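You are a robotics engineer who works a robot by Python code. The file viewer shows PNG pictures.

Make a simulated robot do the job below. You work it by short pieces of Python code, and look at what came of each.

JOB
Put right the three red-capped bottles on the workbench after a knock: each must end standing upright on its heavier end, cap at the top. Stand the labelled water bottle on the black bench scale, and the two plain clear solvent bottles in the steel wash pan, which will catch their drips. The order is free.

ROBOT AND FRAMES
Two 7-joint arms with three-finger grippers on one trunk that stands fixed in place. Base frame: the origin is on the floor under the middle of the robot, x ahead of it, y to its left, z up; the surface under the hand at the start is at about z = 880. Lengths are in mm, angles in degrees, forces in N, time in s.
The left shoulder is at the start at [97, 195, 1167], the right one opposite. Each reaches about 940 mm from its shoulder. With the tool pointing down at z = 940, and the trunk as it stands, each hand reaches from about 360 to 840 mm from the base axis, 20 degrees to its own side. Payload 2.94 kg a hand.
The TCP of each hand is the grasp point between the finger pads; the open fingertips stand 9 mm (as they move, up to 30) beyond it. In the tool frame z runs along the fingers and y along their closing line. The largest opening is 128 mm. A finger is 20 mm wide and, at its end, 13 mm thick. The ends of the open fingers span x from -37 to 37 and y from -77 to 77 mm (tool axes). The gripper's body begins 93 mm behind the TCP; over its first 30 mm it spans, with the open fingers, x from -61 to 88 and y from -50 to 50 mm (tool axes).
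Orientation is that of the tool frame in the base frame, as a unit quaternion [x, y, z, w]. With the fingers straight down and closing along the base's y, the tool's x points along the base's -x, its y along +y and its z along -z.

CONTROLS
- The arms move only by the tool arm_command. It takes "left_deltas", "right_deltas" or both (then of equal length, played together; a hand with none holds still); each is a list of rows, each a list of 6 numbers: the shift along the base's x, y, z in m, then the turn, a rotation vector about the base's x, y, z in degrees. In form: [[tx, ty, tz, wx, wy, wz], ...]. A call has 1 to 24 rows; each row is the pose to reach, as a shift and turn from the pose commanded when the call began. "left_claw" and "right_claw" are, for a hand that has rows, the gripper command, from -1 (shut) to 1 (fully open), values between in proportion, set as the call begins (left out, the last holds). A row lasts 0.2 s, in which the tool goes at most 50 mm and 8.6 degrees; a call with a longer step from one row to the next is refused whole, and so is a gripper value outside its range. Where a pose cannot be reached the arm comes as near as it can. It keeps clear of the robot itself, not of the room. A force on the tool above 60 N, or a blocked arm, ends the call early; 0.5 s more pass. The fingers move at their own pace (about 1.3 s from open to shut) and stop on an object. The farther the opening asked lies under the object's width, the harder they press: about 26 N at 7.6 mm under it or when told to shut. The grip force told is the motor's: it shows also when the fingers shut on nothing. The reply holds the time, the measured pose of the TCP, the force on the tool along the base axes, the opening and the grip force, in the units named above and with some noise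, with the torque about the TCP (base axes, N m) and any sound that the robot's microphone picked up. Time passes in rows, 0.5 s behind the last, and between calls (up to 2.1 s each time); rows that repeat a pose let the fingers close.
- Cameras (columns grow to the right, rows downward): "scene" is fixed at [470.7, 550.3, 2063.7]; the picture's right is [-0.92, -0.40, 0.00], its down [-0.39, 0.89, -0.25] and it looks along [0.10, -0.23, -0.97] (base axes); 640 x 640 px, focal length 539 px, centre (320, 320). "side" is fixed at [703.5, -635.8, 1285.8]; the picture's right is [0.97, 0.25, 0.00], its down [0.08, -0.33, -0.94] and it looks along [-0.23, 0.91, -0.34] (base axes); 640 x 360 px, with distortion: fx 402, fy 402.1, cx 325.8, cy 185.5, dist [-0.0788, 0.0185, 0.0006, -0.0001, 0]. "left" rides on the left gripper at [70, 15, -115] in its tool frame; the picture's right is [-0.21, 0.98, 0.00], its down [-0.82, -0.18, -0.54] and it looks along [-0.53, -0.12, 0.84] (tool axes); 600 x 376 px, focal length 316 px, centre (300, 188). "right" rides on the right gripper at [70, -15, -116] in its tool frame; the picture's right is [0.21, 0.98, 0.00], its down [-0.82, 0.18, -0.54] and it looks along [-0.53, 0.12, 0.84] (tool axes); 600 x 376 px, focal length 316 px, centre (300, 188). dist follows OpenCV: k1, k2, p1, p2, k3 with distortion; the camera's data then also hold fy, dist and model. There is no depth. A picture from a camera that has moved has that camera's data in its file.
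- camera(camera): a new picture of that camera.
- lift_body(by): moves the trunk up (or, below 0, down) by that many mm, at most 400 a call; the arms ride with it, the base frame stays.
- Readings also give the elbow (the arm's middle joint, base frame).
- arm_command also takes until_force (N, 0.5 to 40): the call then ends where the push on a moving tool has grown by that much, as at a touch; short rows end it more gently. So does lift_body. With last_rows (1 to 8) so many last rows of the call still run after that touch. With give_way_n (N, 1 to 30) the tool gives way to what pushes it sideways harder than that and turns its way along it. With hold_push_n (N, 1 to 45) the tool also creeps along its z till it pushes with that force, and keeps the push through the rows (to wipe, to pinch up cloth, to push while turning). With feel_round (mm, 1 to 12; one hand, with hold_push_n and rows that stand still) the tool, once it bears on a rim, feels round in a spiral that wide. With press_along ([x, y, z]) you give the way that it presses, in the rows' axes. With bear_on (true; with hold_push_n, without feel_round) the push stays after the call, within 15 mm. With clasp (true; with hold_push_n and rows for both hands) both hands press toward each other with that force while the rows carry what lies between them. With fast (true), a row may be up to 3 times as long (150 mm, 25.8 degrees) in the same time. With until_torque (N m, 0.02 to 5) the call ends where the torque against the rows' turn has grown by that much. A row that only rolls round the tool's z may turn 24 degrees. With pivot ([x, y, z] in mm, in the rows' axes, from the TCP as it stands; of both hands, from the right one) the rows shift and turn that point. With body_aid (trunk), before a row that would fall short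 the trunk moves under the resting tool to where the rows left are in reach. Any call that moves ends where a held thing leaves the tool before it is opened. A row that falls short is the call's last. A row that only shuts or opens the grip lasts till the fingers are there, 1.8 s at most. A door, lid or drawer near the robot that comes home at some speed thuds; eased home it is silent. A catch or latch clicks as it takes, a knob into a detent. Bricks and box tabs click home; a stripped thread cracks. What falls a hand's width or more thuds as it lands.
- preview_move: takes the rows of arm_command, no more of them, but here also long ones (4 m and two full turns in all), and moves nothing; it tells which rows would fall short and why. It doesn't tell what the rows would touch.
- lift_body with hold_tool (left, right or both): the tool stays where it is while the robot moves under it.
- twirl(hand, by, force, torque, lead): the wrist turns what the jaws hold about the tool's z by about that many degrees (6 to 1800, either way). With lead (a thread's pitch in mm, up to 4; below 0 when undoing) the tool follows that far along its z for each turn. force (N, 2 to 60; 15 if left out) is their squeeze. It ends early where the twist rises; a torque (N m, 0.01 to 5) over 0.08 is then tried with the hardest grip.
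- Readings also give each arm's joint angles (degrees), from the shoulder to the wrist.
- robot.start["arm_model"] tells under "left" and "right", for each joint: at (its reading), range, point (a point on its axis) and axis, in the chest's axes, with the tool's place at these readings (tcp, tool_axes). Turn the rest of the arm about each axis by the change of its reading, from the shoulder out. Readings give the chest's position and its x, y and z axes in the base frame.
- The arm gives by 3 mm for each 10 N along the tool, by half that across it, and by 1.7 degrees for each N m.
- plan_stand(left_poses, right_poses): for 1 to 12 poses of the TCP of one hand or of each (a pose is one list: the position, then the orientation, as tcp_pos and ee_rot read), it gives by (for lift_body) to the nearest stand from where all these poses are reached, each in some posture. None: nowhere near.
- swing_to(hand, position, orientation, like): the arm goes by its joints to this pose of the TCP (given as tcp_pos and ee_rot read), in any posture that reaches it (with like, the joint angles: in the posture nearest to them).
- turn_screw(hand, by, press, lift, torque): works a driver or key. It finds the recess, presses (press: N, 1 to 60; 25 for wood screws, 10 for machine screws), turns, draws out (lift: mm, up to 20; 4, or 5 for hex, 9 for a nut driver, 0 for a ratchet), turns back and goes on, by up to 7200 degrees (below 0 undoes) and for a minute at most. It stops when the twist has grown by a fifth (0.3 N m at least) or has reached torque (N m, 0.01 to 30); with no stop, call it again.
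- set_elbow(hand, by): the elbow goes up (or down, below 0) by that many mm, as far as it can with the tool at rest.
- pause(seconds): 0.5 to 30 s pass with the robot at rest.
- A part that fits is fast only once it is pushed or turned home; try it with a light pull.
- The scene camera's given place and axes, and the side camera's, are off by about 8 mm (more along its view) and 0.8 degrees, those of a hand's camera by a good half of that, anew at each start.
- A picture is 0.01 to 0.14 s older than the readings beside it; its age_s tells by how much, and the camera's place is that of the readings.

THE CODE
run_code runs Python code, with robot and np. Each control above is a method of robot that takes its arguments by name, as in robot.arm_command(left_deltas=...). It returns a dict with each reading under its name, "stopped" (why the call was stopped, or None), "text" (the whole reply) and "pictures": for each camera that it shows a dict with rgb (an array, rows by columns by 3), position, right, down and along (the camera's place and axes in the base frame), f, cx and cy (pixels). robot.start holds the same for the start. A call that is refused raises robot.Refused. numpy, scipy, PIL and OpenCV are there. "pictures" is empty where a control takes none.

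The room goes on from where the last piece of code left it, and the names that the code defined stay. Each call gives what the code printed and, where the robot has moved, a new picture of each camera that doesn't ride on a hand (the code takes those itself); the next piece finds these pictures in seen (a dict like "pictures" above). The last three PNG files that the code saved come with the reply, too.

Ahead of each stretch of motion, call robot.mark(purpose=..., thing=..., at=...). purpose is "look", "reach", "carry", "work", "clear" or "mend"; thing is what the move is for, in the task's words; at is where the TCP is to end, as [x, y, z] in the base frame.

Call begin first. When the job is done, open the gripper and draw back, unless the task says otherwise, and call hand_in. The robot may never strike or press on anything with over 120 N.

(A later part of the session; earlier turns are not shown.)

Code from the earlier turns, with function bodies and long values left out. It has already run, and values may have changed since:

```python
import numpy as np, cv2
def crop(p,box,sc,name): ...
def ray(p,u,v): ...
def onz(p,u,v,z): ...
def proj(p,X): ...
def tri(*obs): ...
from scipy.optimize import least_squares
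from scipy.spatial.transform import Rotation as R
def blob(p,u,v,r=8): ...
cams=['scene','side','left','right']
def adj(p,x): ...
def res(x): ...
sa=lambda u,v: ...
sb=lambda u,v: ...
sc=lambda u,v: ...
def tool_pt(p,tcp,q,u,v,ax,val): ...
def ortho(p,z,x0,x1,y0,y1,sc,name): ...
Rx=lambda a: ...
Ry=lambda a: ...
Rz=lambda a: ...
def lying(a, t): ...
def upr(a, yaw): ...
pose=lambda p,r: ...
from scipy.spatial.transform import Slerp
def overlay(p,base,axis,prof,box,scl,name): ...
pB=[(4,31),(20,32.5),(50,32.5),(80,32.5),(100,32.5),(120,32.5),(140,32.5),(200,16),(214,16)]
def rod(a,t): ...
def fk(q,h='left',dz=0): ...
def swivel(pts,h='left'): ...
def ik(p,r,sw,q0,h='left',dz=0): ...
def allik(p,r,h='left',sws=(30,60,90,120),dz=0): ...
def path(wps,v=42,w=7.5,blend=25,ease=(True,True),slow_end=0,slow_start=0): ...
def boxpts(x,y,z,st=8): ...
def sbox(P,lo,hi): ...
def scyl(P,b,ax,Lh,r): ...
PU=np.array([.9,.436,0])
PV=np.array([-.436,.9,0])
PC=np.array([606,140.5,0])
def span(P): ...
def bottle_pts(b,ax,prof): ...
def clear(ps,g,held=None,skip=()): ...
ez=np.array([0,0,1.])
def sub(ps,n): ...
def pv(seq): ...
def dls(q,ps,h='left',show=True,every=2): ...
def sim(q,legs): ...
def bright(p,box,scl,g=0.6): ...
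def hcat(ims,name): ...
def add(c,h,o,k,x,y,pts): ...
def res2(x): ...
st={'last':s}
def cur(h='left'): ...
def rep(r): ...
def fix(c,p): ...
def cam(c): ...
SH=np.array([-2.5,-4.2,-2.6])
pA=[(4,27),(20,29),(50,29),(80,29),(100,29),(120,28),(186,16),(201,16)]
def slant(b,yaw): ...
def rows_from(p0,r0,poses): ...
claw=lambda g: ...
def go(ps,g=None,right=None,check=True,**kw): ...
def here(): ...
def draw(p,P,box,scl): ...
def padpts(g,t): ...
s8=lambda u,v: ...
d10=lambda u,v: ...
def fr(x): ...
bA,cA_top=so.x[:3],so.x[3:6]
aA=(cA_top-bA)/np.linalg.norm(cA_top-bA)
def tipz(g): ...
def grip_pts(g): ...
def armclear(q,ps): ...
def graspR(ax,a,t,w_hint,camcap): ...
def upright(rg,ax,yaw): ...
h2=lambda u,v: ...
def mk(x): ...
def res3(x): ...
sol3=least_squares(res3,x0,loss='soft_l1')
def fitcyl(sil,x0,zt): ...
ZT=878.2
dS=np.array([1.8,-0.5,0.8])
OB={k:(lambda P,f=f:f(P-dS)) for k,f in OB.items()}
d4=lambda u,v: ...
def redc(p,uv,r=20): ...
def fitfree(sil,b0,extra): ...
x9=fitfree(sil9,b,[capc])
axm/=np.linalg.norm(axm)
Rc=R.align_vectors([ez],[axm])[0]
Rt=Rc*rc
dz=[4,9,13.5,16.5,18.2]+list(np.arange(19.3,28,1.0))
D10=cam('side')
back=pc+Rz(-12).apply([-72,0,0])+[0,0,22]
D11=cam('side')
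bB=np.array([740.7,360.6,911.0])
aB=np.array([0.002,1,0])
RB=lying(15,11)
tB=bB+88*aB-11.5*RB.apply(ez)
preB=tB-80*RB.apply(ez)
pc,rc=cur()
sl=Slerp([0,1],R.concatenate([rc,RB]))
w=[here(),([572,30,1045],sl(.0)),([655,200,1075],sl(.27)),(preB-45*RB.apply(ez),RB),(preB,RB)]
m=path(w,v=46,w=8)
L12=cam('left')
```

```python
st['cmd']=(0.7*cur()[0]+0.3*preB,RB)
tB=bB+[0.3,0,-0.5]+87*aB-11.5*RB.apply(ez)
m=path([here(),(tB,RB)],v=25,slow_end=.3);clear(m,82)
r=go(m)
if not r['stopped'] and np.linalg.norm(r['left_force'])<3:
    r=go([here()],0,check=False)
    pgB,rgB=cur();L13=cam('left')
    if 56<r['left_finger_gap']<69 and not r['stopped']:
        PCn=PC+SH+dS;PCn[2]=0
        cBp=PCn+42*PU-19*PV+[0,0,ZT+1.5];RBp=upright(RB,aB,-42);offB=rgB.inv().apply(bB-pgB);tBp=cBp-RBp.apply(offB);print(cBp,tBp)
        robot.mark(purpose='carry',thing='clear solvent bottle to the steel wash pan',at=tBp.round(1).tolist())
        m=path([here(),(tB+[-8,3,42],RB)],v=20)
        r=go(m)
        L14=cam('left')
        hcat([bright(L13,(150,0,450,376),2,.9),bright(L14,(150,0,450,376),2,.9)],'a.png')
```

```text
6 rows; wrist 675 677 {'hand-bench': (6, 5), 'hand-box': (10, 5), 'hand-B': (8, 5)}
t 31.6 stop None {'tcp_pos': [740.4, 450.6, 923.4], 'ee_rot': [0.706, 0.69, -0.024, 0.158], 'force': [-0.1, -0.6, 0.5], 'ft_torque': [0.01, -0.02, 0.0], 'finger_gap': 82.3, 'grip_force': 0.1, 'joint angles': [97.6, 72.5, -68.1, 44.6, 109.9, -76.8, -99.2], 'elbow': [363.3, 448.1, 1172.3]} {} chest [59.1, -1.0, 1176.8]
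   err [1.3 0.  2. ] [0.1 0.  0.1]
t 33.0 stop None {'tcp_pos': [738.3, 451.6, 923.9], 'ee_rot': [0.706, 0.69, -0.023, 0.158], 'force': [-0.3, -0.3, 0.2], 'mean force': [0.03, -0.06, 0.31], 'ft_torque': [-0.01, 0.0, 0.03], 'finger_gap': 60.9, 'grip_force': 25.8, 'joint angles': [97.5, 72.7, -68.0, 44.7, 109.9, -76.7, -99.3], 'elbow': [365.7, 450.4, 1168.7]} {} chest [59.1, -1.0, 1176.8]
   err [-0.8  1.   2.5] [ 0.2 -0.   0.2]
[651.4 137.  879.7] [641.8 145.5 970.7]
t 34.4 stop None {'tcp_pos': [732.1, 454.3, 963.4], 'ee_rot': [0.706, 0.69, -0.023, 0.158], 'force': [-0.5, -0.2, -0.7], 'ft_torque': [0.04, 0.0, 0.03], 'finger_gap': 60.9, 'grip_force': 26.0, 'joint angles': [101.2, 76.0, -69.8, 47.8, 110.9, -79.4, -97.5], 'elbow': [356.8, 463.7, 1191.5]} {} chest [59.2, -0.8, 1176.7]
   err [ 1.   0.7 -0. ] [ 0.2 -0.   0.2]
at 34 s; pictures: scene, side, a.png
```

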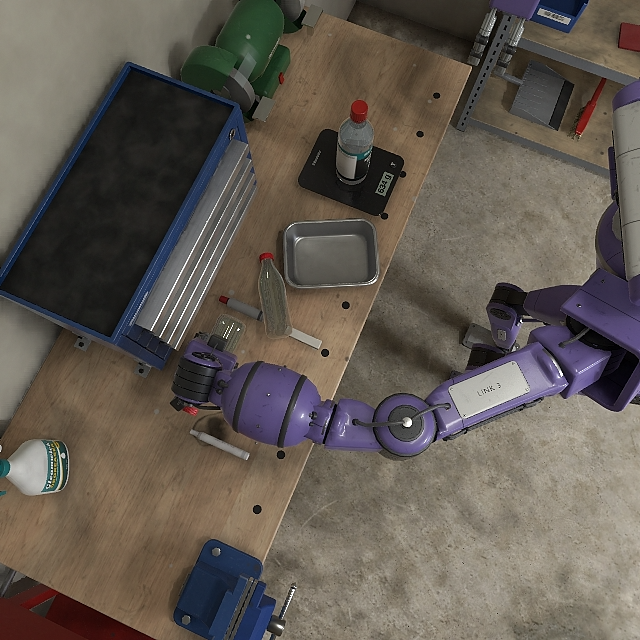

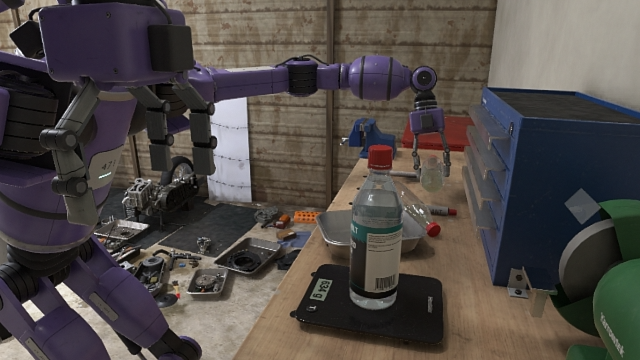

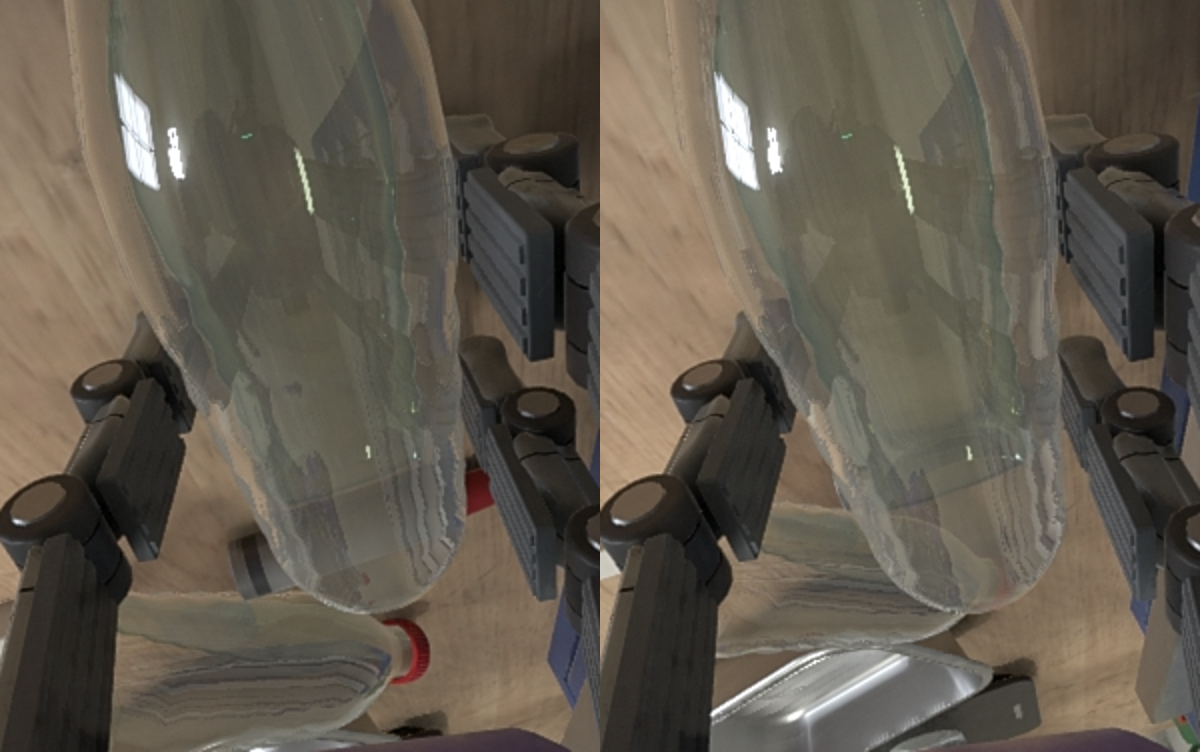

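```python
Cc,_=mk(sol3.x);S,D,L,Rr=[Cc[c] for c in cams]
rim=[(S,sc(*uv)) for uv in[(400,596),(540,592),(250,603),(166,700),(170,850),(230,942),(400,936),(580,927),(648,850),(640,700),(185,628),(618,617),(635,908),(188,922)]]
rim+=[(Rr,h2(*uv)) for uv in[(870,106),(990,76),(1051,120),(1041,220),(741,200),(752,313),(767,410),(815,436),(763,146),(1037,87)]]
rim+=[(L,h2(*uv)) for uv in[(176,412),(230,352),(300,309),(400,376),(508,480),(450,532),(385,562)]]
rim+=[(D,sb(*uv)) for uv in[(128,635),(350,592),(530,584),(686,715),(450,760),(235,780)]]
def rrect(P,x):
    a=np.radians(x[2]);u=np.array([np.cos(a),np.sin(a)]);v=np.array([-u[1],u[0]]);Q=P[:,:2]-x[:2]
    d=np.c_[np.abs(Q@u)-(x[3]-x[5]),np.abs(Q@v)-(x[4]-x[5])];return np.linalg.norm(np.maximum(d,0),axis=1)+np.minimum(d.max(1),0)-x[5]
so=least_squares(lambda x:rrect(np.array([onz(p,*uv,x[6]) for p,uv in rim]),x),[605,137,26,105,80,35,923],loss='soft_l1');print(so.x,so.fun);xp=so.x
PCn=np.array([xp[0],xp[1],0]);a=np.radians(xp[2]);PUn=np.array([np.cos(a),np.sin(a),0]);PVn=np.array([-np.sin(a),np.cos(a),0])
def span2(P):
    d=rrect(P,xp);zt=xp[6]
    lip=np.hypot(d-np.clip(d,-6,-2),P[:,2]-zt)-2
    z=np.clip(P[:,2],880,zt);wall=np.hypot(d-np.interp(z,[880,zt],[-18,-6]),P[:,2]-z)-1
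    return np.minimum(lip,wall)
OB['pan']=span2
bA2=bA+dS
cBp=PCn+42*PUn-19*PVn+[0,0,ZT+1.5];cAp=PCn-44*PUn+18*PVn+[0,0,ZT+1.5];print(cBp,cAp)
S14=cam('scene')
th=np.linspace(0,6.28,40);circ=lambda c,r:c+np.c_[r*np.cos(th),r*np.sin(th),0*th]
Pp=np.r_[circ(cBp,32),circ(cAp,30)]
hcat([draw(S14,Pp,(275,205,390,300),6),draw(Rr,Pp,(360,30,540,230),4)],'a.png')
OB.pop('B',None)
heldB=rgB.inv().apply(bottle_pts(bB,aB,[(0,26),(8,32),(125,32),(195,16),(214,16)])-pgB)
for yaw in(-25,-35,-45,-55):
    RBp=upright(rgB,aB,yaw);tBp=cBp-RBp.apply(offB);print('B',yaw);clear([(tBp,RBp)],62,heldB);clear([(tBp,RBp)],86)
OB['Bp']=lambda P:scyl(P,cBp,ez,214,32)
RA=graspR(aA,15,9,[1,0,0],False);tA=bA2+76*aA-11*RA.apply(ez);offA=RA.inv().apply(bA2-tA)
clear([(tA-k*RA.apply(ez),RA) for k in(90,60,30,20,10,0)],78);clear([(tA,RA)],58)
for yaw in(-30,-40,-50):
    RAp=upright(RA,aA,yaw);tAp=cAp-RAp.apply(offA);print('A',yaw);clear([(tAp,RAp)],58,None,('A',));clear([(tAp,RAp)],80,None,('A',))
```

```text
[606.5 132.2  26.3 106.4  81.8  34.5 922. ] [-0.  -1.3 -0.   0.4  1.3 -0.3 -0.9 -1.  -0.7  1.4 -0.1  0.2  2.1  2.1
  0.8  0.9 -1.1  0.2  0.1  2.   0.4 -1.2  0.1 -0.5 -1.3 -1.  -0.4  0.3
 -0.4 -1.5 -1.7 -1.2  4.   2.5  0.2 -0.6  2.9]
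[652.6 133.7 879.7] [559.1 128.8 879.7]
B -25
1 rows; wrist 364 364 {'hand-bench': (49, 0), 'hand-pan': (13, 0), 'hand-A': (52, 0), 'held-bench': (2, 0), 'held-pan': (15, 0), 'held-A': (44, 0)}
1 rows; wrist 364 364 {'hand-bench': (51, 0), 'hand-pan': (13, 0), 'hand-A': (46, 0)}
B -35
1 rows; wrist 389 389 {'hand-bench': (49, 0), 'hand-pan': (13, 0), 'hand-A': (52, 0), 'held-bench': (2, 0), 'held-pan': (15, 0), 'held-A': (44, 0)}
1 rows; wrist 389 389 {'hand-bench': (51, 0), 'hand-pan': (13, 0), 'hand-A': (45, 0)}
B -45
1 rows; wrist 422 422 {'hand-bench': (49, 0), 'hand-pan': (16, 0), 'hand-A': (51, 0), 'held-bench': (2, 0), 'held-pan': (15, 0), 'held-A': (44, 0)}
1 rows; wrist 422 422 {'hand-bench': (51, 0), 'hand-pan': (16, 0), 'hand-A': (43, 0)}
B -55
1 rows; wrist 459 459 {'hand-bench': (49, 0), 'hand-pan': (23, 0), 'hand-A': (47, 0), 'held-bench': (2, 0), 'held-pan': (15, 0), 'held-A': (44, 0)}
1 rows; wrist 459 459 {'hand-bench': (51, 0), 'hand-pan': (23, 0), 'hand-A': (42, 0)}
6 rows; wrist 604 617 {'hand-bench': (12, 5), 'hand-box': (47, 0), 'hand-pan': (4, 5), 'hand-chalk': (38, 5), 'hand-tube': (3, 5), 'hand-A': (9, 3), 'hand-Bp': (-2, 5)}
1 rows; wrist 604 604 {'hand-bench': (11, 0), 'hand-box': (47, 0), 'hand-pan': (7, 0), 'hand-chalk': (33, 0), 'hand-tube': (4, 0), 'hand-A': (-1, 0), 'hand-Bp': (-2, 0)}
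A -30
1 rows; wrist 298 298 {'hand-bench': (31, 0), 'hand-pan': (2, 0), 'hand-Bp': (20, 0)}
1 rows; wrist 298 298 {'hand-bench': (31, 0), 'hand-pan': (0, 0), 'hand-Bp': (22, 0)}
A -40
1 rows; wrist 327 327 {'hand-bench': (22, 0), 'hand-pan': (3, 0), 'hand-Bp': (15, 0)}
1 rows; wrist 327 327 {'hand-bench': (22, 0), 'hand-pan': (2, 0), 'hand-Bp': (13, 0)}
A -50
1 rows; wrist 361 361 {'hand-bench': (21, 0), 'hand-pan': (5, 0), 'hand-Bp': (12, 0)}
1 rows; wrist 361 361 {'hand-bench': (21, 0), 'hand-pan': (4, 0), 'hand-Bp': (7, 0)}
at 34 s; pictures: a.png
```

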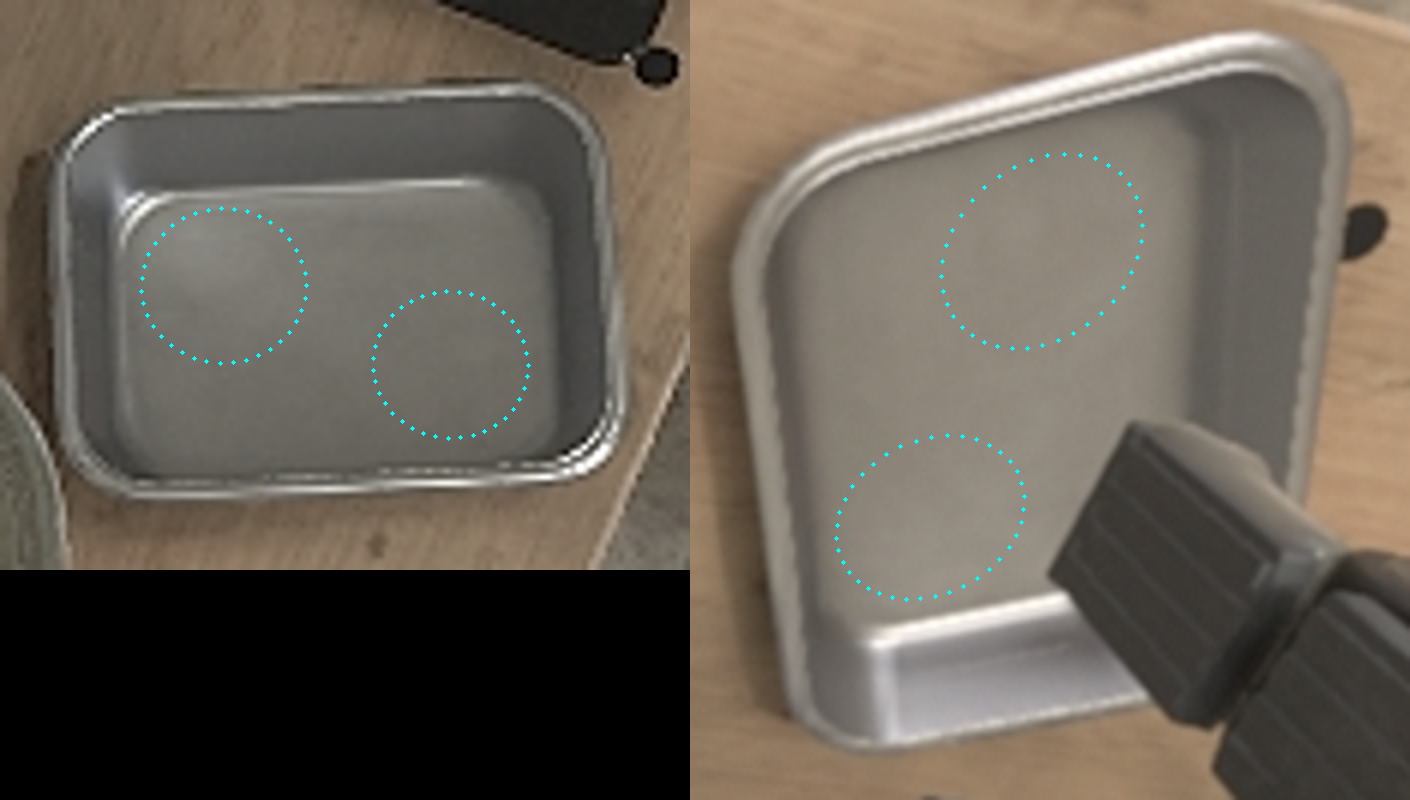

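```python
def cylpts(r,z0,z1,st=10):
    return np.array([[r*np.cos(t),r*np.sin(t),z] for t in np.linspace(0,6.28,24) for z in np.arange(z0,z1+1,st)])
def grip_pts(g):
    h=g/2;t=tipz(g);P=[]
    for x,sg in(((-10,10),-1),((17,37),1),((-37,-17),1)):
        P.append(boxpts(x,sorted((sg*h,sg*(h+13))),(t-26,t),4))
        P.append(boxpts(x,sorted((sg*h,sg*(h+18))),(t-66,t-42),4))
        for z in(t-34,t-73):P.append(boxpts((x[0]-1.5,x[1]+1.5),sorted((sg*(h+3),sg*(h+21))),(z-7,z+7),4))
        P.append(boxpts(x,sorted((sg*20,sg*(h+10))),(-90,t-80)))
    P.append(boxpts((-41,41),(-41,41),(-165,-93),10));P.append(cylpts(40,-205,-165));P.append(cylpts(55,-272,-205));P.append(boxpts((-61,-41),(-22,22),(-145,-98)));P.append(boxpts((41,90),(0,32),(-142,-108)))
    return np.concatenate(P)
def sprof(P,b,prof):
    pr=np.array(prof,float);hs=np.linspace(0,pr[-1,0],55);rs=np.interp(hs,pr[:,0],pr[:,1])
    rad=np.linalg.norm(P[:,:2]-b[:2],axis=1)[:,None];h=(P[:,2]-b[2])[:,None]
    return np.hypot(np.maximum(rad-rs,0),np.maximum(np.abs(h-hs)-2,0)).min(1)
profB=[(0,27),(8,32),(128,32),(155,27),(192,16),(214,16)]
OB['Bp']=lambda P:sprof(P,cBp,profB)
qn=[110,65,-75,60,100,-80,-10]
for h0,a,t,zc in[(77,15,4,12),(77,18,4,12),(77,18,7,12),(77,20,7,12),(78,20,5,13),(76,22,7,12)]:
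    RA=graspR(aA,a,t,[1,0,0],False);tA=bA2+h0*aA-zc*RA.apply(ez);offA=RA.inv().apply(bA2-tA);print('==',h0,a,t,zc,tA-238*RA.apply(ez))
    ap=[(tA+k*np.array([-.12,.1,1]),RA) for k in(80,50,30,20,10,0)]
    clear(ap,76);clear([(tA,RA)],58);armclear(ik(*ap[0],100,qn)[0],ap)
    for yaw,v in((-35,16),(-40,12)):
        cAp=PCn-45*PUn+v*PVn+[0,0,ZT+1.5]
        RAp=upright(RA,aA,yaw);tAp=cAp-RAp.apply(offA);clear([(tAp,RAp)],76,None,('A',))
```

```text
== 77 15 4 12 [ 718.9  194.4 1143.2]
6 rows; wrist 615 622 {'hand-bench': (12, 5), 'hand-box': (36, 5), 'hand-pan': (6, 5), 'hand-chalk': (40, 5), 'hand-tube': (1, 5), 'hand-A': (8, 3), 'hand-Bp': (27, 5)}
1 rows; wrist 622 622 {'hand-bench': (9, 0), 'hand-box': (36, 0), 'hand-pan': (8, 0), 'hand-chalk': (36, 0), 'hand-tube': (4, 0), 'hand-A': (-1, 0), 'hand-Bp': (27, 0)}
   forearm {'box': (42, 5), 'Bp': (34, 5)} end [ 113.   58.  -85.   69.   85. -101.  -21.] min [ 113.   58.  -85.   69.   85. -108.  -22.] max [ 118.   62.  -84.   72.   87. -101.  -21.] step 3.0
1 rows; wrist 310 310 {'hand-bench': (27, 0), 'hand-pan': (2, 0), 'hand-Bp': (17, 0)}
1 rows; wrist 325 325 {'hand-bench': (23, 0), 'hand-pan': (6, 0), 'hand-Bp': (11, 0)}
== 77 18 4 12 [ 725.6  184.8 1137.5]
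6 rows; wrist 621 629 {'hand-bench': (11, 5), 'hand-box': (28, 5), 'hand-pan': (4, 5), 'hand-chalk': (40, 5), 'hand-tube': (0, 5), 'hand-A': (8, 3), 'hand-Bp': (24, 5)}
1 rows; wrist 629 629 {'hand-bench': (8, 0), 'hand-box': (28, 0), 'hand-pan': (7, 0), 'hand-chalk': (35, 0), 'hand-tube': (3, 0), 'hand-A': (-1, 0), 'hand-Bp': (24, 0)}
   forearm {'box': (35, 5), 'Bp': (27, 5)} end [ 112.   56.  -85.   67.   84. -104.  -22.] min [ 112.   56.  -85.   67.   84. -111.  -23.] max [ 118.   60.  -84.   70.   86. -104.  -22.] step 3.0
1 rows; wrist 306 306 {'hand-bench': (35, 0), 'hand-pan': (4, 0), 'hand-Bp': (16, 0)}
1 rows; wrist 322 322 {'hand-bench': (31, 0), 'hand-pan': (7, 0), 'hand-Bp': (9, 0)}
== 77 18 7 12 [ 715.1  178.1 1136.3]
6 rows; wrist 611 619 {'hand-bench': (13, 5), 'hand-box': (39, 5), 'hand-pan': (3, 5), 'hand-chalk': (39, 5), 'hand-tube': (2, 5), 'hand-A': (7, 3), 'hand-Bp': (13, 5)}
1 rows; wrist 619 619 {'hand-bench': (10, 0), 'hand-box': (39, 0), 'hand-pan': (6, 0), 'hand-chalk': (34, 0), 'hand-tube': (3, 0), 'hand-A': (-1, 0), 'hand-Bp': (13, 0)}
   forearm {'box': (45, 5), 'Bp': (18, 5)} end [ 112.   57.  -85.   70.   81. -103.  -19.] min [ 112.   57.  -85.   70.   81. -110.  -20.] max [ 118.   61.  -84.   74.   84. -103.  -19.] step 3.0
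1 rows; wrist 306 306 {'hand-bench': (35, 0), 'hand-pan': (4, 0), 'hand-Bp': (16, 0)}
1 rows; wrist 322 322 {'hand-bench': (31, 0), 'hand-pan': (7, 0), 'hand-Bp': (9, 0)}
== 77 20 7 12 [ 719.6  171.9 1132.1]
6 rows; wrist 615 624 {'hand-bench': (12, 5), 'hand-box': (33, 5), 'hand-pan': (3, 5), 'hand-chalk': (39, 5), 'hand-tube': (2, 5), 'hand-A': (7, 3), 'hand-Bp': (12, 5)}
1 rows; wrist 624 624 {'hand-bench': (9, 0), 'hand-box': (33, 0), 'hand-pan': (5, 0), 'hand-chalk': (34, 0), 'hand-tube': (3, 0), 'hand-A': (-1, 0), 'hand-Bp': (12, 0)}
   forearm {'box': (41, 5), 'Bp': (14, 5)} end [ 112.   55.  -85.   68.   81. -105.  -19.] min [ 112.   55.  -85.   68.   81. -112.  -21.] max [ 118.   60.  -84.   72.   83. -105.  -19.] step 2.0
1 rows; wrist 304 304 {'hand-bench': (39, 0), 'hand-pan': (4, 0), 'hand-Bp': (15, 0)}
1 rows; wrist 320 320 {'hand-bench': (36, 0), 'hand-pan': (7, 0), 'hand-Bp': (8, 0)}
== 78 20 5 13 [ 727.3  175.  1133.7]
6 rows; wrist 623 631 {'hand-bench': (11, 5), 'hand-box': (25, 5), 'hand-pan': (2, 5), 'hand-chalk': (41, 5), 'hand-tube': (2, 5), 'hand-A': (7, 3), 'hand-Bp': (19, 5)}
1 rows; wrist 631 631 {'hand-bench': (9, 0), 'hand-box': (25, 0), 'hand-pan': (5, 0), 'hand-chalk': (36, 0), 'hand-tube': (4, 0), 'hand-A': (-1, 0), 'hand-Bp': (19, 0)}
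   forearm {'box': (33, 5), 'Bp': (19, 5)} end [ 112.   55.  -85.   66.   82. -106.  -21.] min [ 112.   55.  -85.   66.   82. -112.  -22.] max [ 118.   59.  -84.   70.   84. -106.  -21.] step 3.0
1 rows; wrist 303 303 {'hand-bench': (40, 0), 'hand-pan': (5, 0), 'hand-Bp': (15, 0)}
1 rows; wrist 319 319 {'hand-bench': (37, 0), 'hand-pan': (8, 0), 'hand-Bp': (9, 0)}
== 76 22 7 12 [ 723.5  166.6 1127.9]
6 rows; wrist 619 628 {'hand-bench': (11, 5), 'hand-box': (27, 5), 'hand-pan': (3, 5), 'hand-chalk': (38, 5), 'hand-tube': (1, 5), 'hand-A': (7, 3), 'hand-Bp': (10, 5)}
1 rows; wrist 628 628 {'hand-bench': (8, 0), 'hand-box': (27, 0), 'hand-pan': (5, 0), 'hand-chalk': (33, 0), 'hand-tube': (1, 0), 'hand-A': (-1, 0), 'hand-Bp': (10, 0)}
   forearm {'box': (37, 5), 'Bp': (10, 5)} end [ 112.   54.  -85.   67.   80. -107.  -20.] min [ 112.   54.  -85.   67.   80. -113.  -21.] max [ 118.   59.  -84.   71.   82. -107.  -20.] step 2.0
1 rows; wrist 304 304 {'hand-bench': (38, 0), 'hand-pan': (4, 0), 'hand-Bp': (14, 0)}
1 rows; wrist 319 319 {'hand-bench': (38, 0), 'hand-pan': (7, 0), 'hand-Bp': (7, 0)}
at 34 s; pictures: none, as the robot has not moved
```

```python
cBp=PCn+44*PUn-20*PVn+[0,0,ZT+1.5]
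RBp=upright(rgB,aB,-38);tBp=cBp-RBp.apply(offB)
pc,rc=cur();st['cmd']=(pc,rc);sl=Slerp([0,1],R.concatenate([rc,RBp]))
w=[here(),([700,450,1055],sl(.05)),([665,330,1090],sl(.5)),(tBp+[0,10,85],sl(.97)),(tBp+[0,0,55],RBp),(tBp+[0,0,16],RBp)]
m=path(w,v=44,w=8,blend=18);clear(m+[(tBp,RBp)],62,heldB,('Bp',));armclear(st['last']['left_joint angles'],m+[(tBp,RBp)])
assert len(m)<=24
robot.mark(purpose='carry',thing='clear solvent bottle to the steel wash pan',at=tBp.round(1).tolist())
r=go(m)
L15=cam('left');D15=cam('side');S15=cam('scene');pc,rc=cur()
b=pc+rc.apply(offB);ax=(rc*rgB.inv()).apply(aB);print(b,ax.round(3).tolist())
overlay(S15,[b],[ax],[pB],(260,170,400,320),6,'a.png');overlay(L15,[b],[ax],[pB],(0,0,600,376),2,'b.png')
hcat([bright(L14,(150,0,450,376),2,.9),bright(L15,(150,0,450,376),2,.9)],'c.png')
```

```text
23 rows; wrist 375 667 {'hand-bench': (49, 22), 'hand-box': (30, 0), 'hand-pan': (13, 22), 'hand-A': (51, 22), 'held-bench': (2, 22), 'held-box': (47, 0), 'held-pan': (14, 22), 'held-tube': (48, 0), 'held-marker': (59, 0), 'held-A': (41, 0)}
   forearm {} end [ 62.  85. -51. 121. -16. -15. -85.] min [  62.   78.  -70.   51.  -16.  -81. -105.] max [105. 106. -51. 127. 111. -15. -85.] step 12.0
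t 39.2 stop None {'tcp_pos': [645.7, 142.3, 988.8], 'ee_rot': [0.75, -0.255, 0.576, 0.2], 'force': [0.1, -0.2, -1.5], 'ft_torque': [-0.02, -0.01, 0.0], 'finger_gap': 60.9, 'grip_force': 26.2, 'joint angles': [65.2, 87.1, -52.9, 122.4, -13.4, -15.9, -84.5], 'elbow': [251.4, 527.6, 1147.0]} {} chest [59.4, -0.0, 1179.7]
   err [1.2 0.4 2.1] [-0.   0.1  0.1]
[655.8 134.1 897.8] [0.003, 0.001, 1.0]
at 39 s; pictures: scene, side, a.png, b.png, c.png
```

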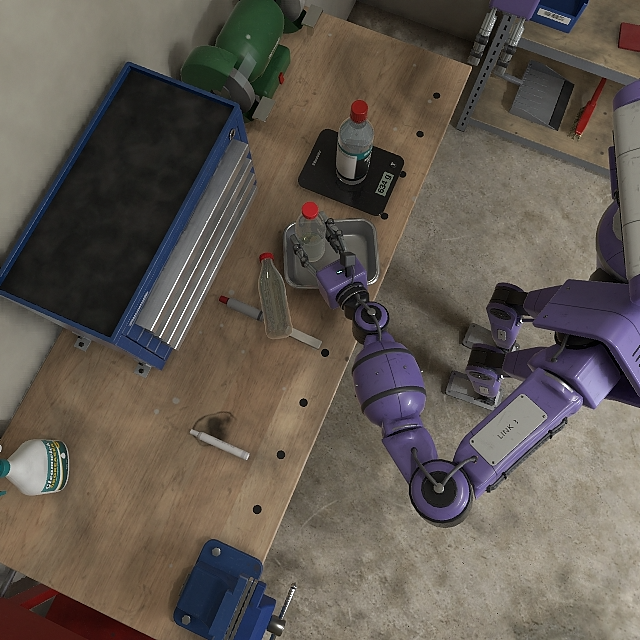

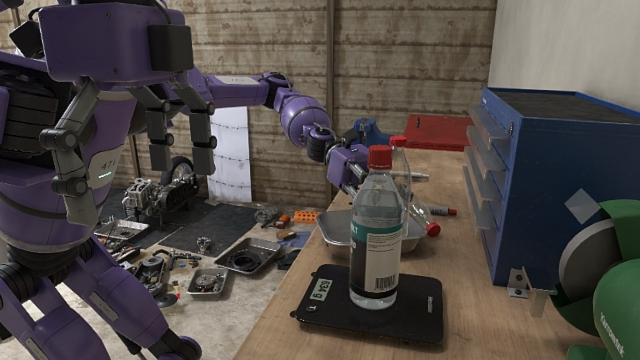

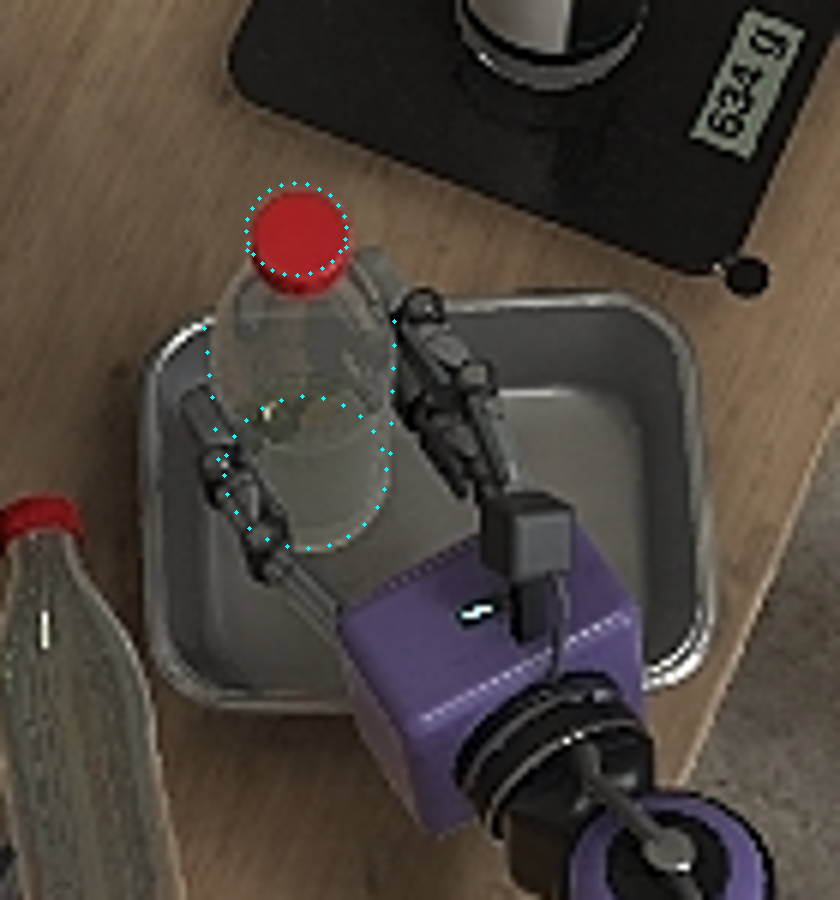

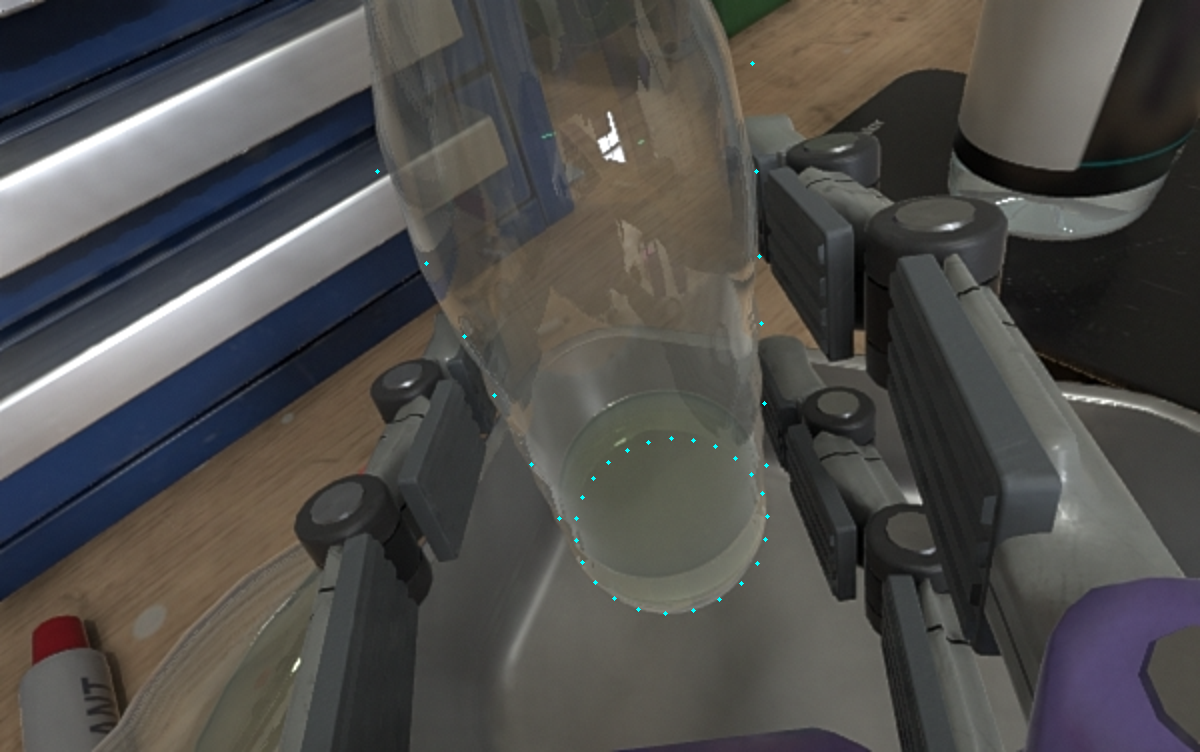

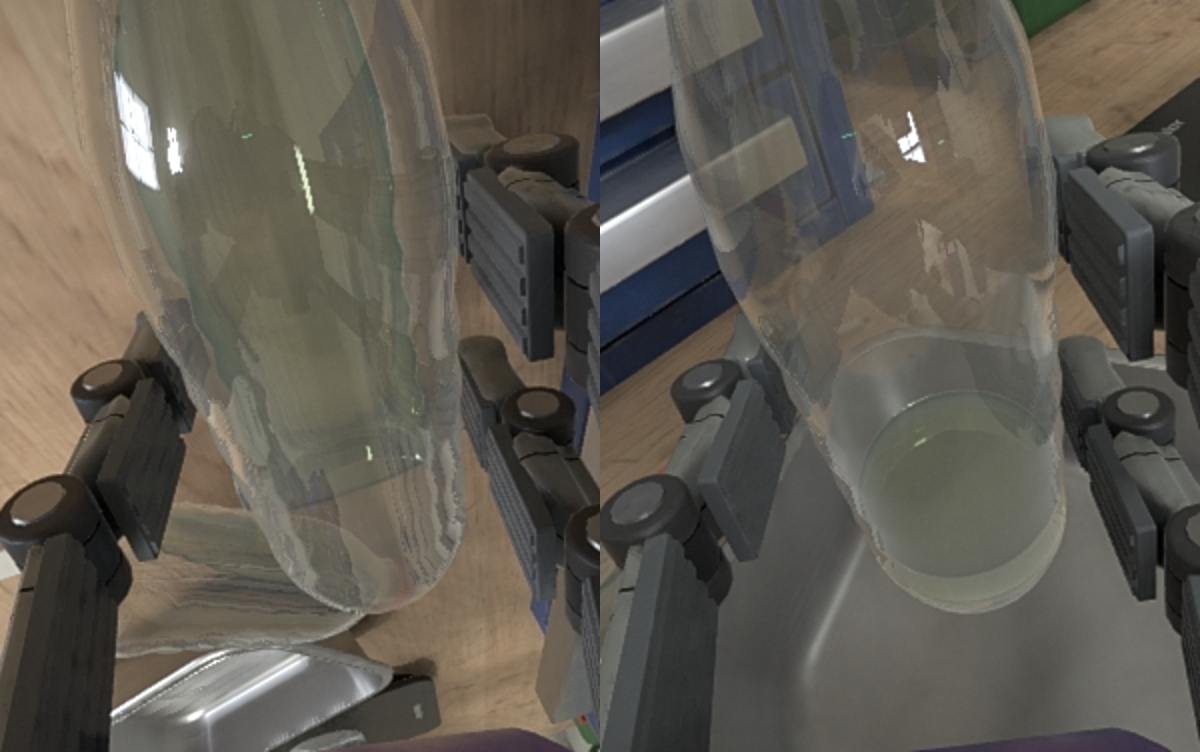

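```python
pc,rc=cur();st['cmd']=(pc,rc)
dz=[4,8.5,12,14]+list(np.arange(15.2,25,1.1))
r=go([(pc-[0,0,d],rc) for d in dz],until_force=2.5)
pc,rc=cur();b=pc+rc.apply(offB);print(b)
L16=cam('left');overlay(L16,[b],[ez],[pB],(0,0,600,376),2,'a.png')
```

```text
t 40.6 stop stopped in row 5 (left hand): the force on the tool changed by as much as was asked; the commanded pose now lies on the row's line, as far along as the tool got {'tcp_pos': [644.0, 141.0, 978.6], 'ee_rot': [0.75, -0.255, 0.577, 0.199], 'force': [-0.2, -0.4, -0.1], 'ft_torque': [-0.01, -0.01, -0.01], 'finger_gap': 60.9, 'grip_force': 25.4, 'joint angles': [63.4, 85.9, -52.1, 121.8, -15.2, -16.0, -84.3], 'elbow': [250.9, 527.4, 1138.9]} {} chest [59.2, -0.0, 1179.7]
   err [-1.7 -1.3 13.8] [ 0.1 -0.1  0.1]
[654.3 132.9 887.6]
at 41 s; pictures: scene, side, a.png
```

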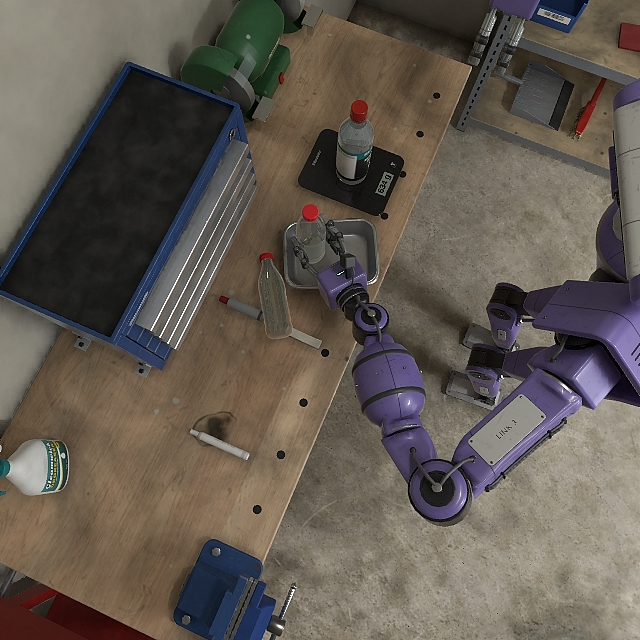

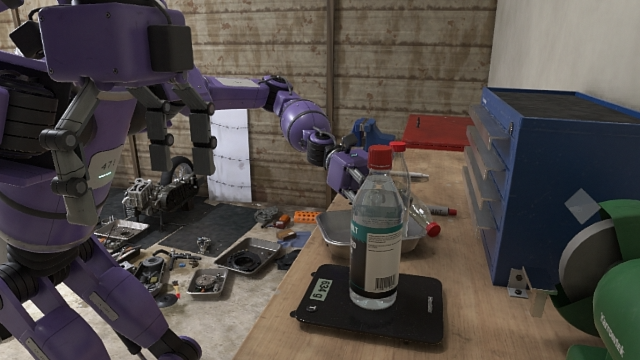

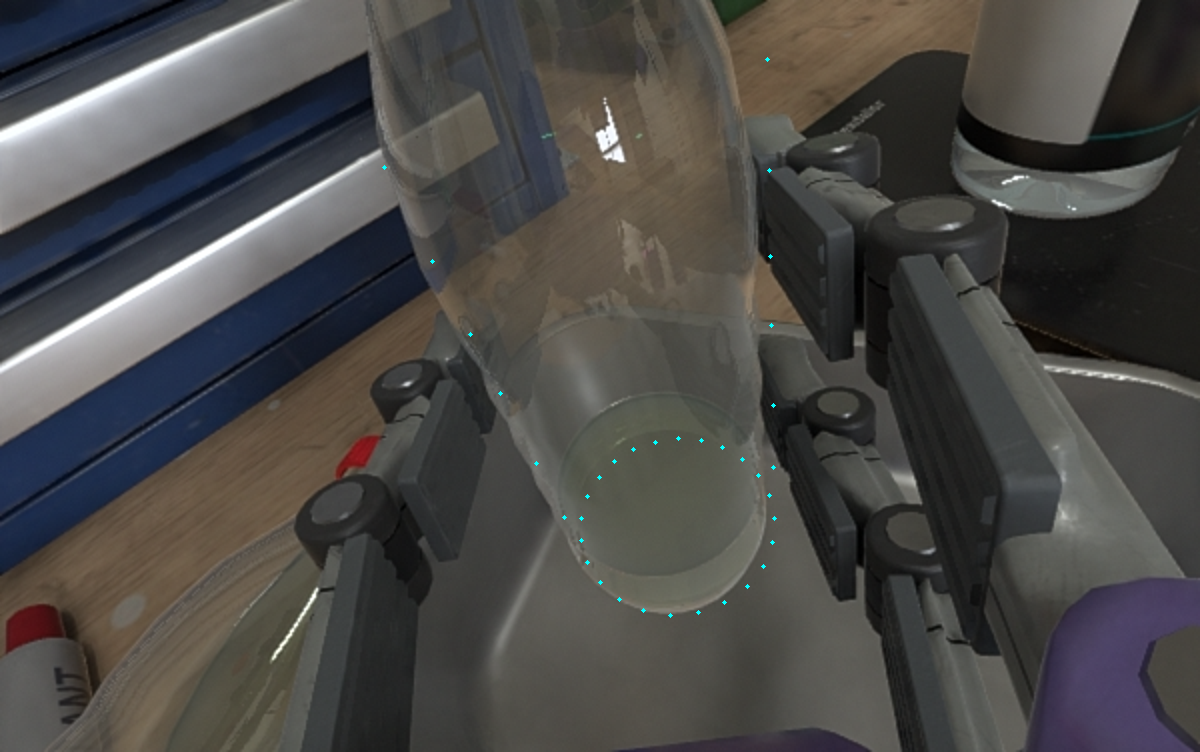

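```python
S16=cam('scene');D16=cam('side');R16=cam('right')
ortho(S,911,690,790,340,600,5,'a.png')
hcat([bright(D16,(310,130,450,270),6,.8),bright(S16,(275,195,390,300),7,.8)],'b.png')
print(tri((S16,*redc(S16,(310,212),14)),(D16,*redc(D16,(400,147),8))))
def outl(hu,hv,rr,z):
    P=[]
    for su,sv,a0 in((1,1,0),(-1,1,90),(-1,-1,180),(1,-1,270)):
        for t in np.radians(a0+np.array([0,45,90])):P.append(PCn+(su*(hu-rr)+rr*np.cos(t))*PUn+(sv*(hv-rr)+rr*np.sin(t))*PVn+[0,0,z])
    P=np.array(P);return np.r_[P,(P+np.roll(P,1,0))/2]
Pp=outl(84,59,15,885)
hcat([draw(S,Pp,(275,205,390,300),6),draw(Rr,Pp,(360,30,540,230),4)],'c.png')
```

```text
(array([ 656.5,  134.9, 1094.1]), [2.1, 2.1])
at 41 s; pictures: a.png, b.png, c.png
```

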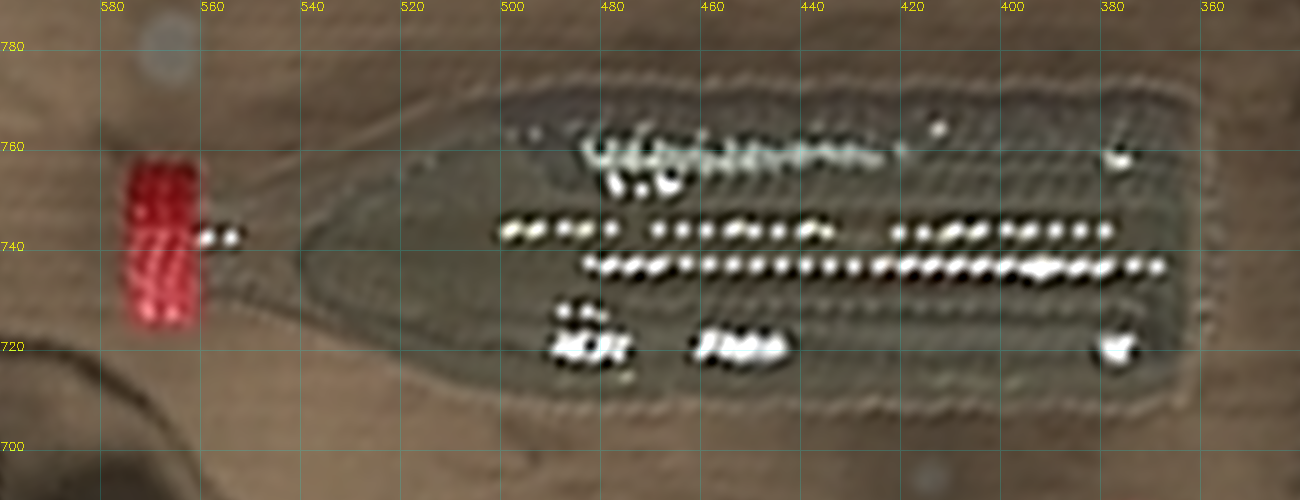

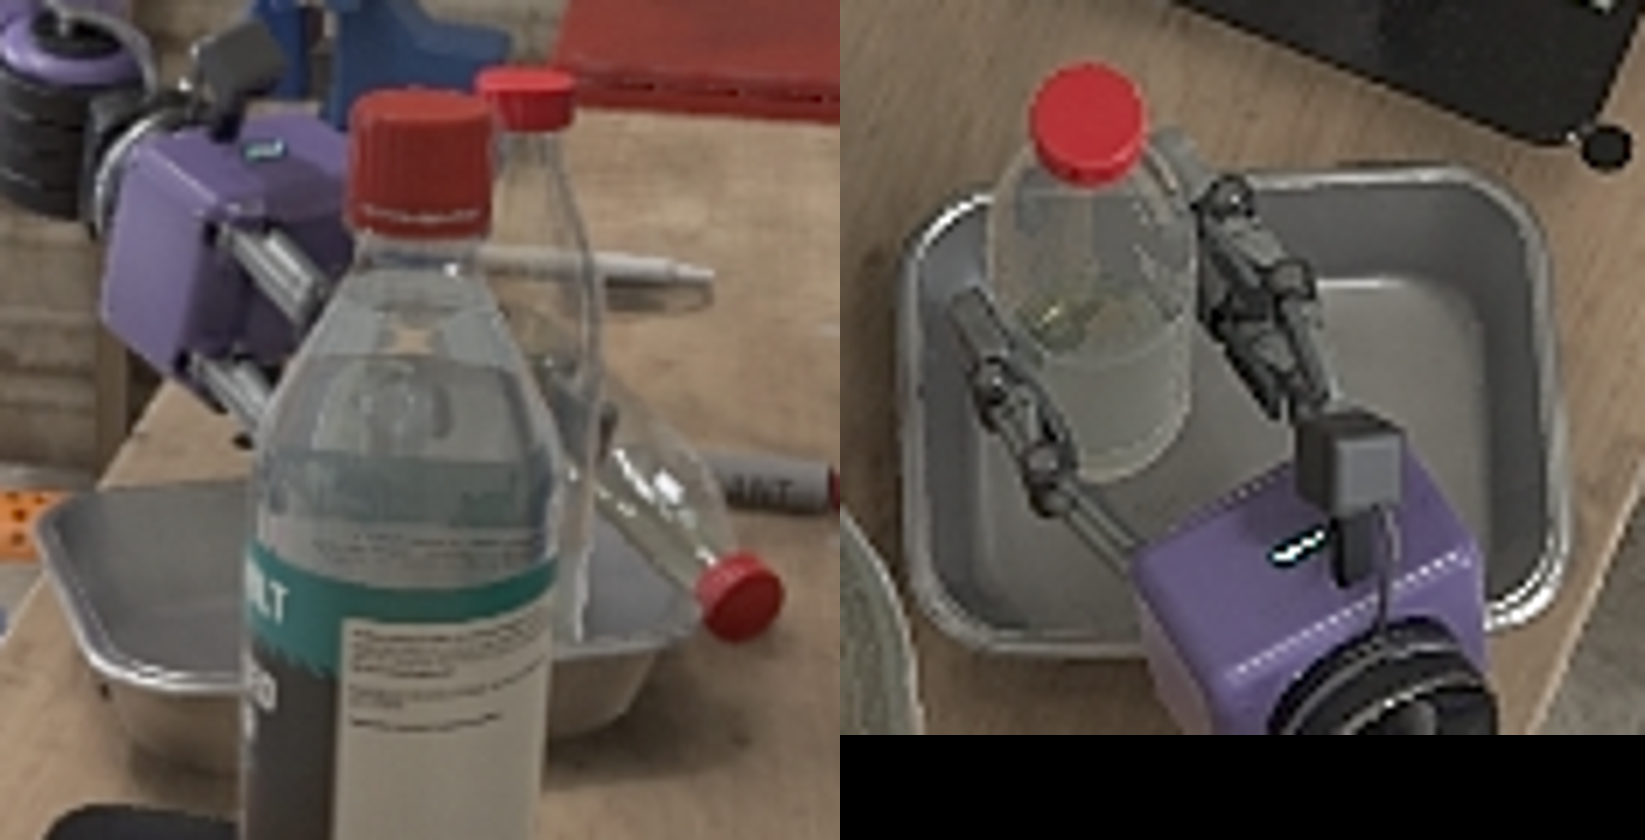

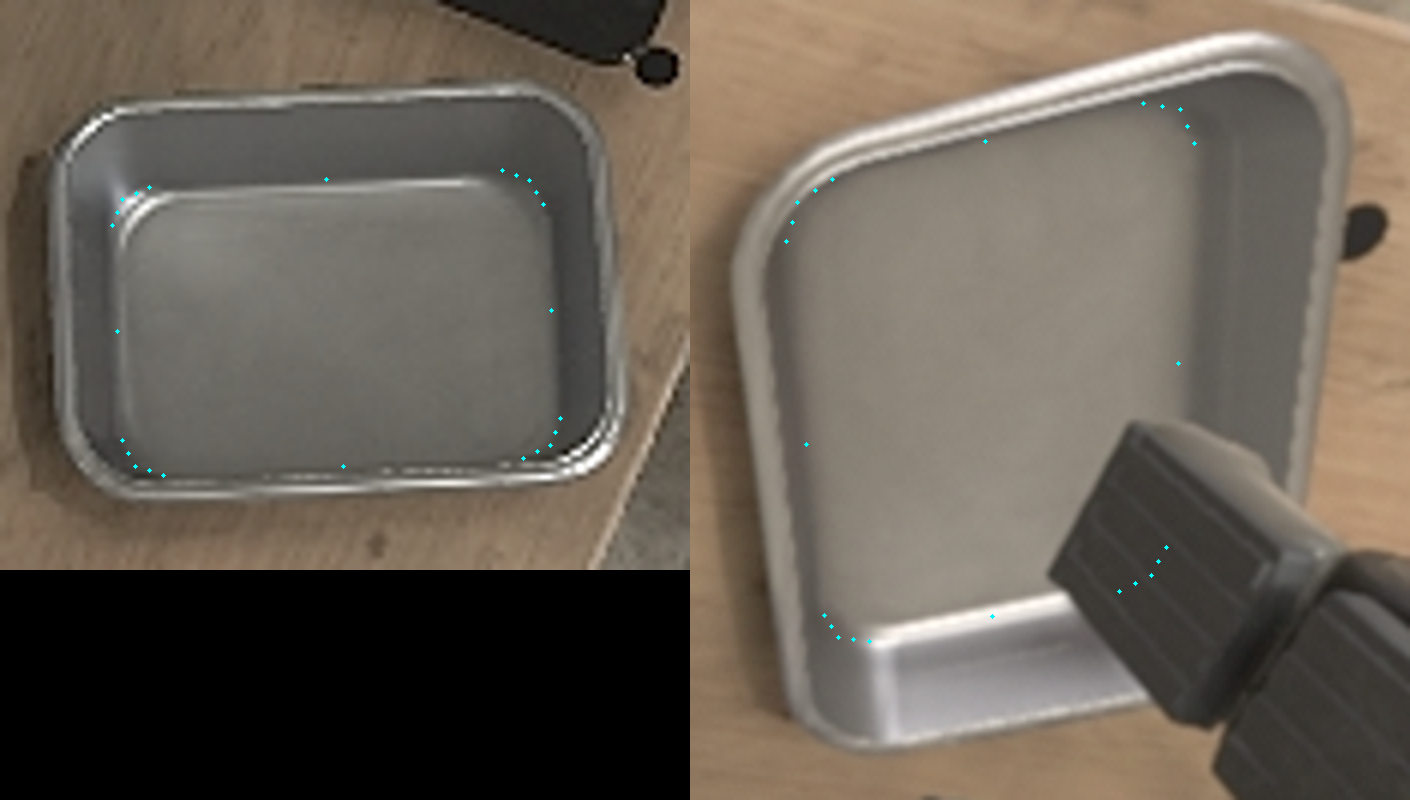

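```python
r=rep(robot.pause(seconds=0.8));print(r['text'][:600])
```

```text
t 41.4 stop None {'tcp_pos': [644.1, 141.1, 978.6], 'ee_rot': [0.75, -0.255, 0.577, 0.199], 'force': [0.5, 0.3, 1.0], 'mean force': [0.21, -0.11, 0.11], 'ft_torque': [0.01, -0.02, 0.04], 'finger_gap': 60.9, 'grip_force': 25.0, 'joint angles': [63.5, 85.9, -52.1, 121.8, -15.2, -16.0, -84.3], 'elbow': [250.9, 527.4, 1138.9]} {} chest [59.2, -0.0, 1179.7]
t: 41.4
left_tcp_pos: [644.1, 141.1, 978.6]
left_ee_rot: [0.75, -0.255, 0.577, 0.199]
left_force: [0.5, 0.3, 1.0]
left_mean force: [0.21, -0.11, 0.11]
left_ft_torque: [0.01, -0.02, 0.04]
left_finger_gap: 60.9
left_grip_force: 25.0
left_joint angles: [63.5, 85.9, -52.1, 121.8, -15.2, -16.0, -84.3]
left_elbow: [250.9, 527.4, 1138.9]
right_tcp_pos: [449.5, -340.0, 1156.4]
right_ee_rot: [-0.001, 1.0, 0.0, 0.001]
right_force: [0.2, 0.4, -0.3]
right_mean force: [0.04, -0.07, 0.02]
right_ft_torque: [-0.01, 0.01, 0.03]
right_finger_gap: 127.9
right_grip_force: 0.1
right_joint angles: [108.5, 106.8, -5
at 41 s; pictures: scene, side
```

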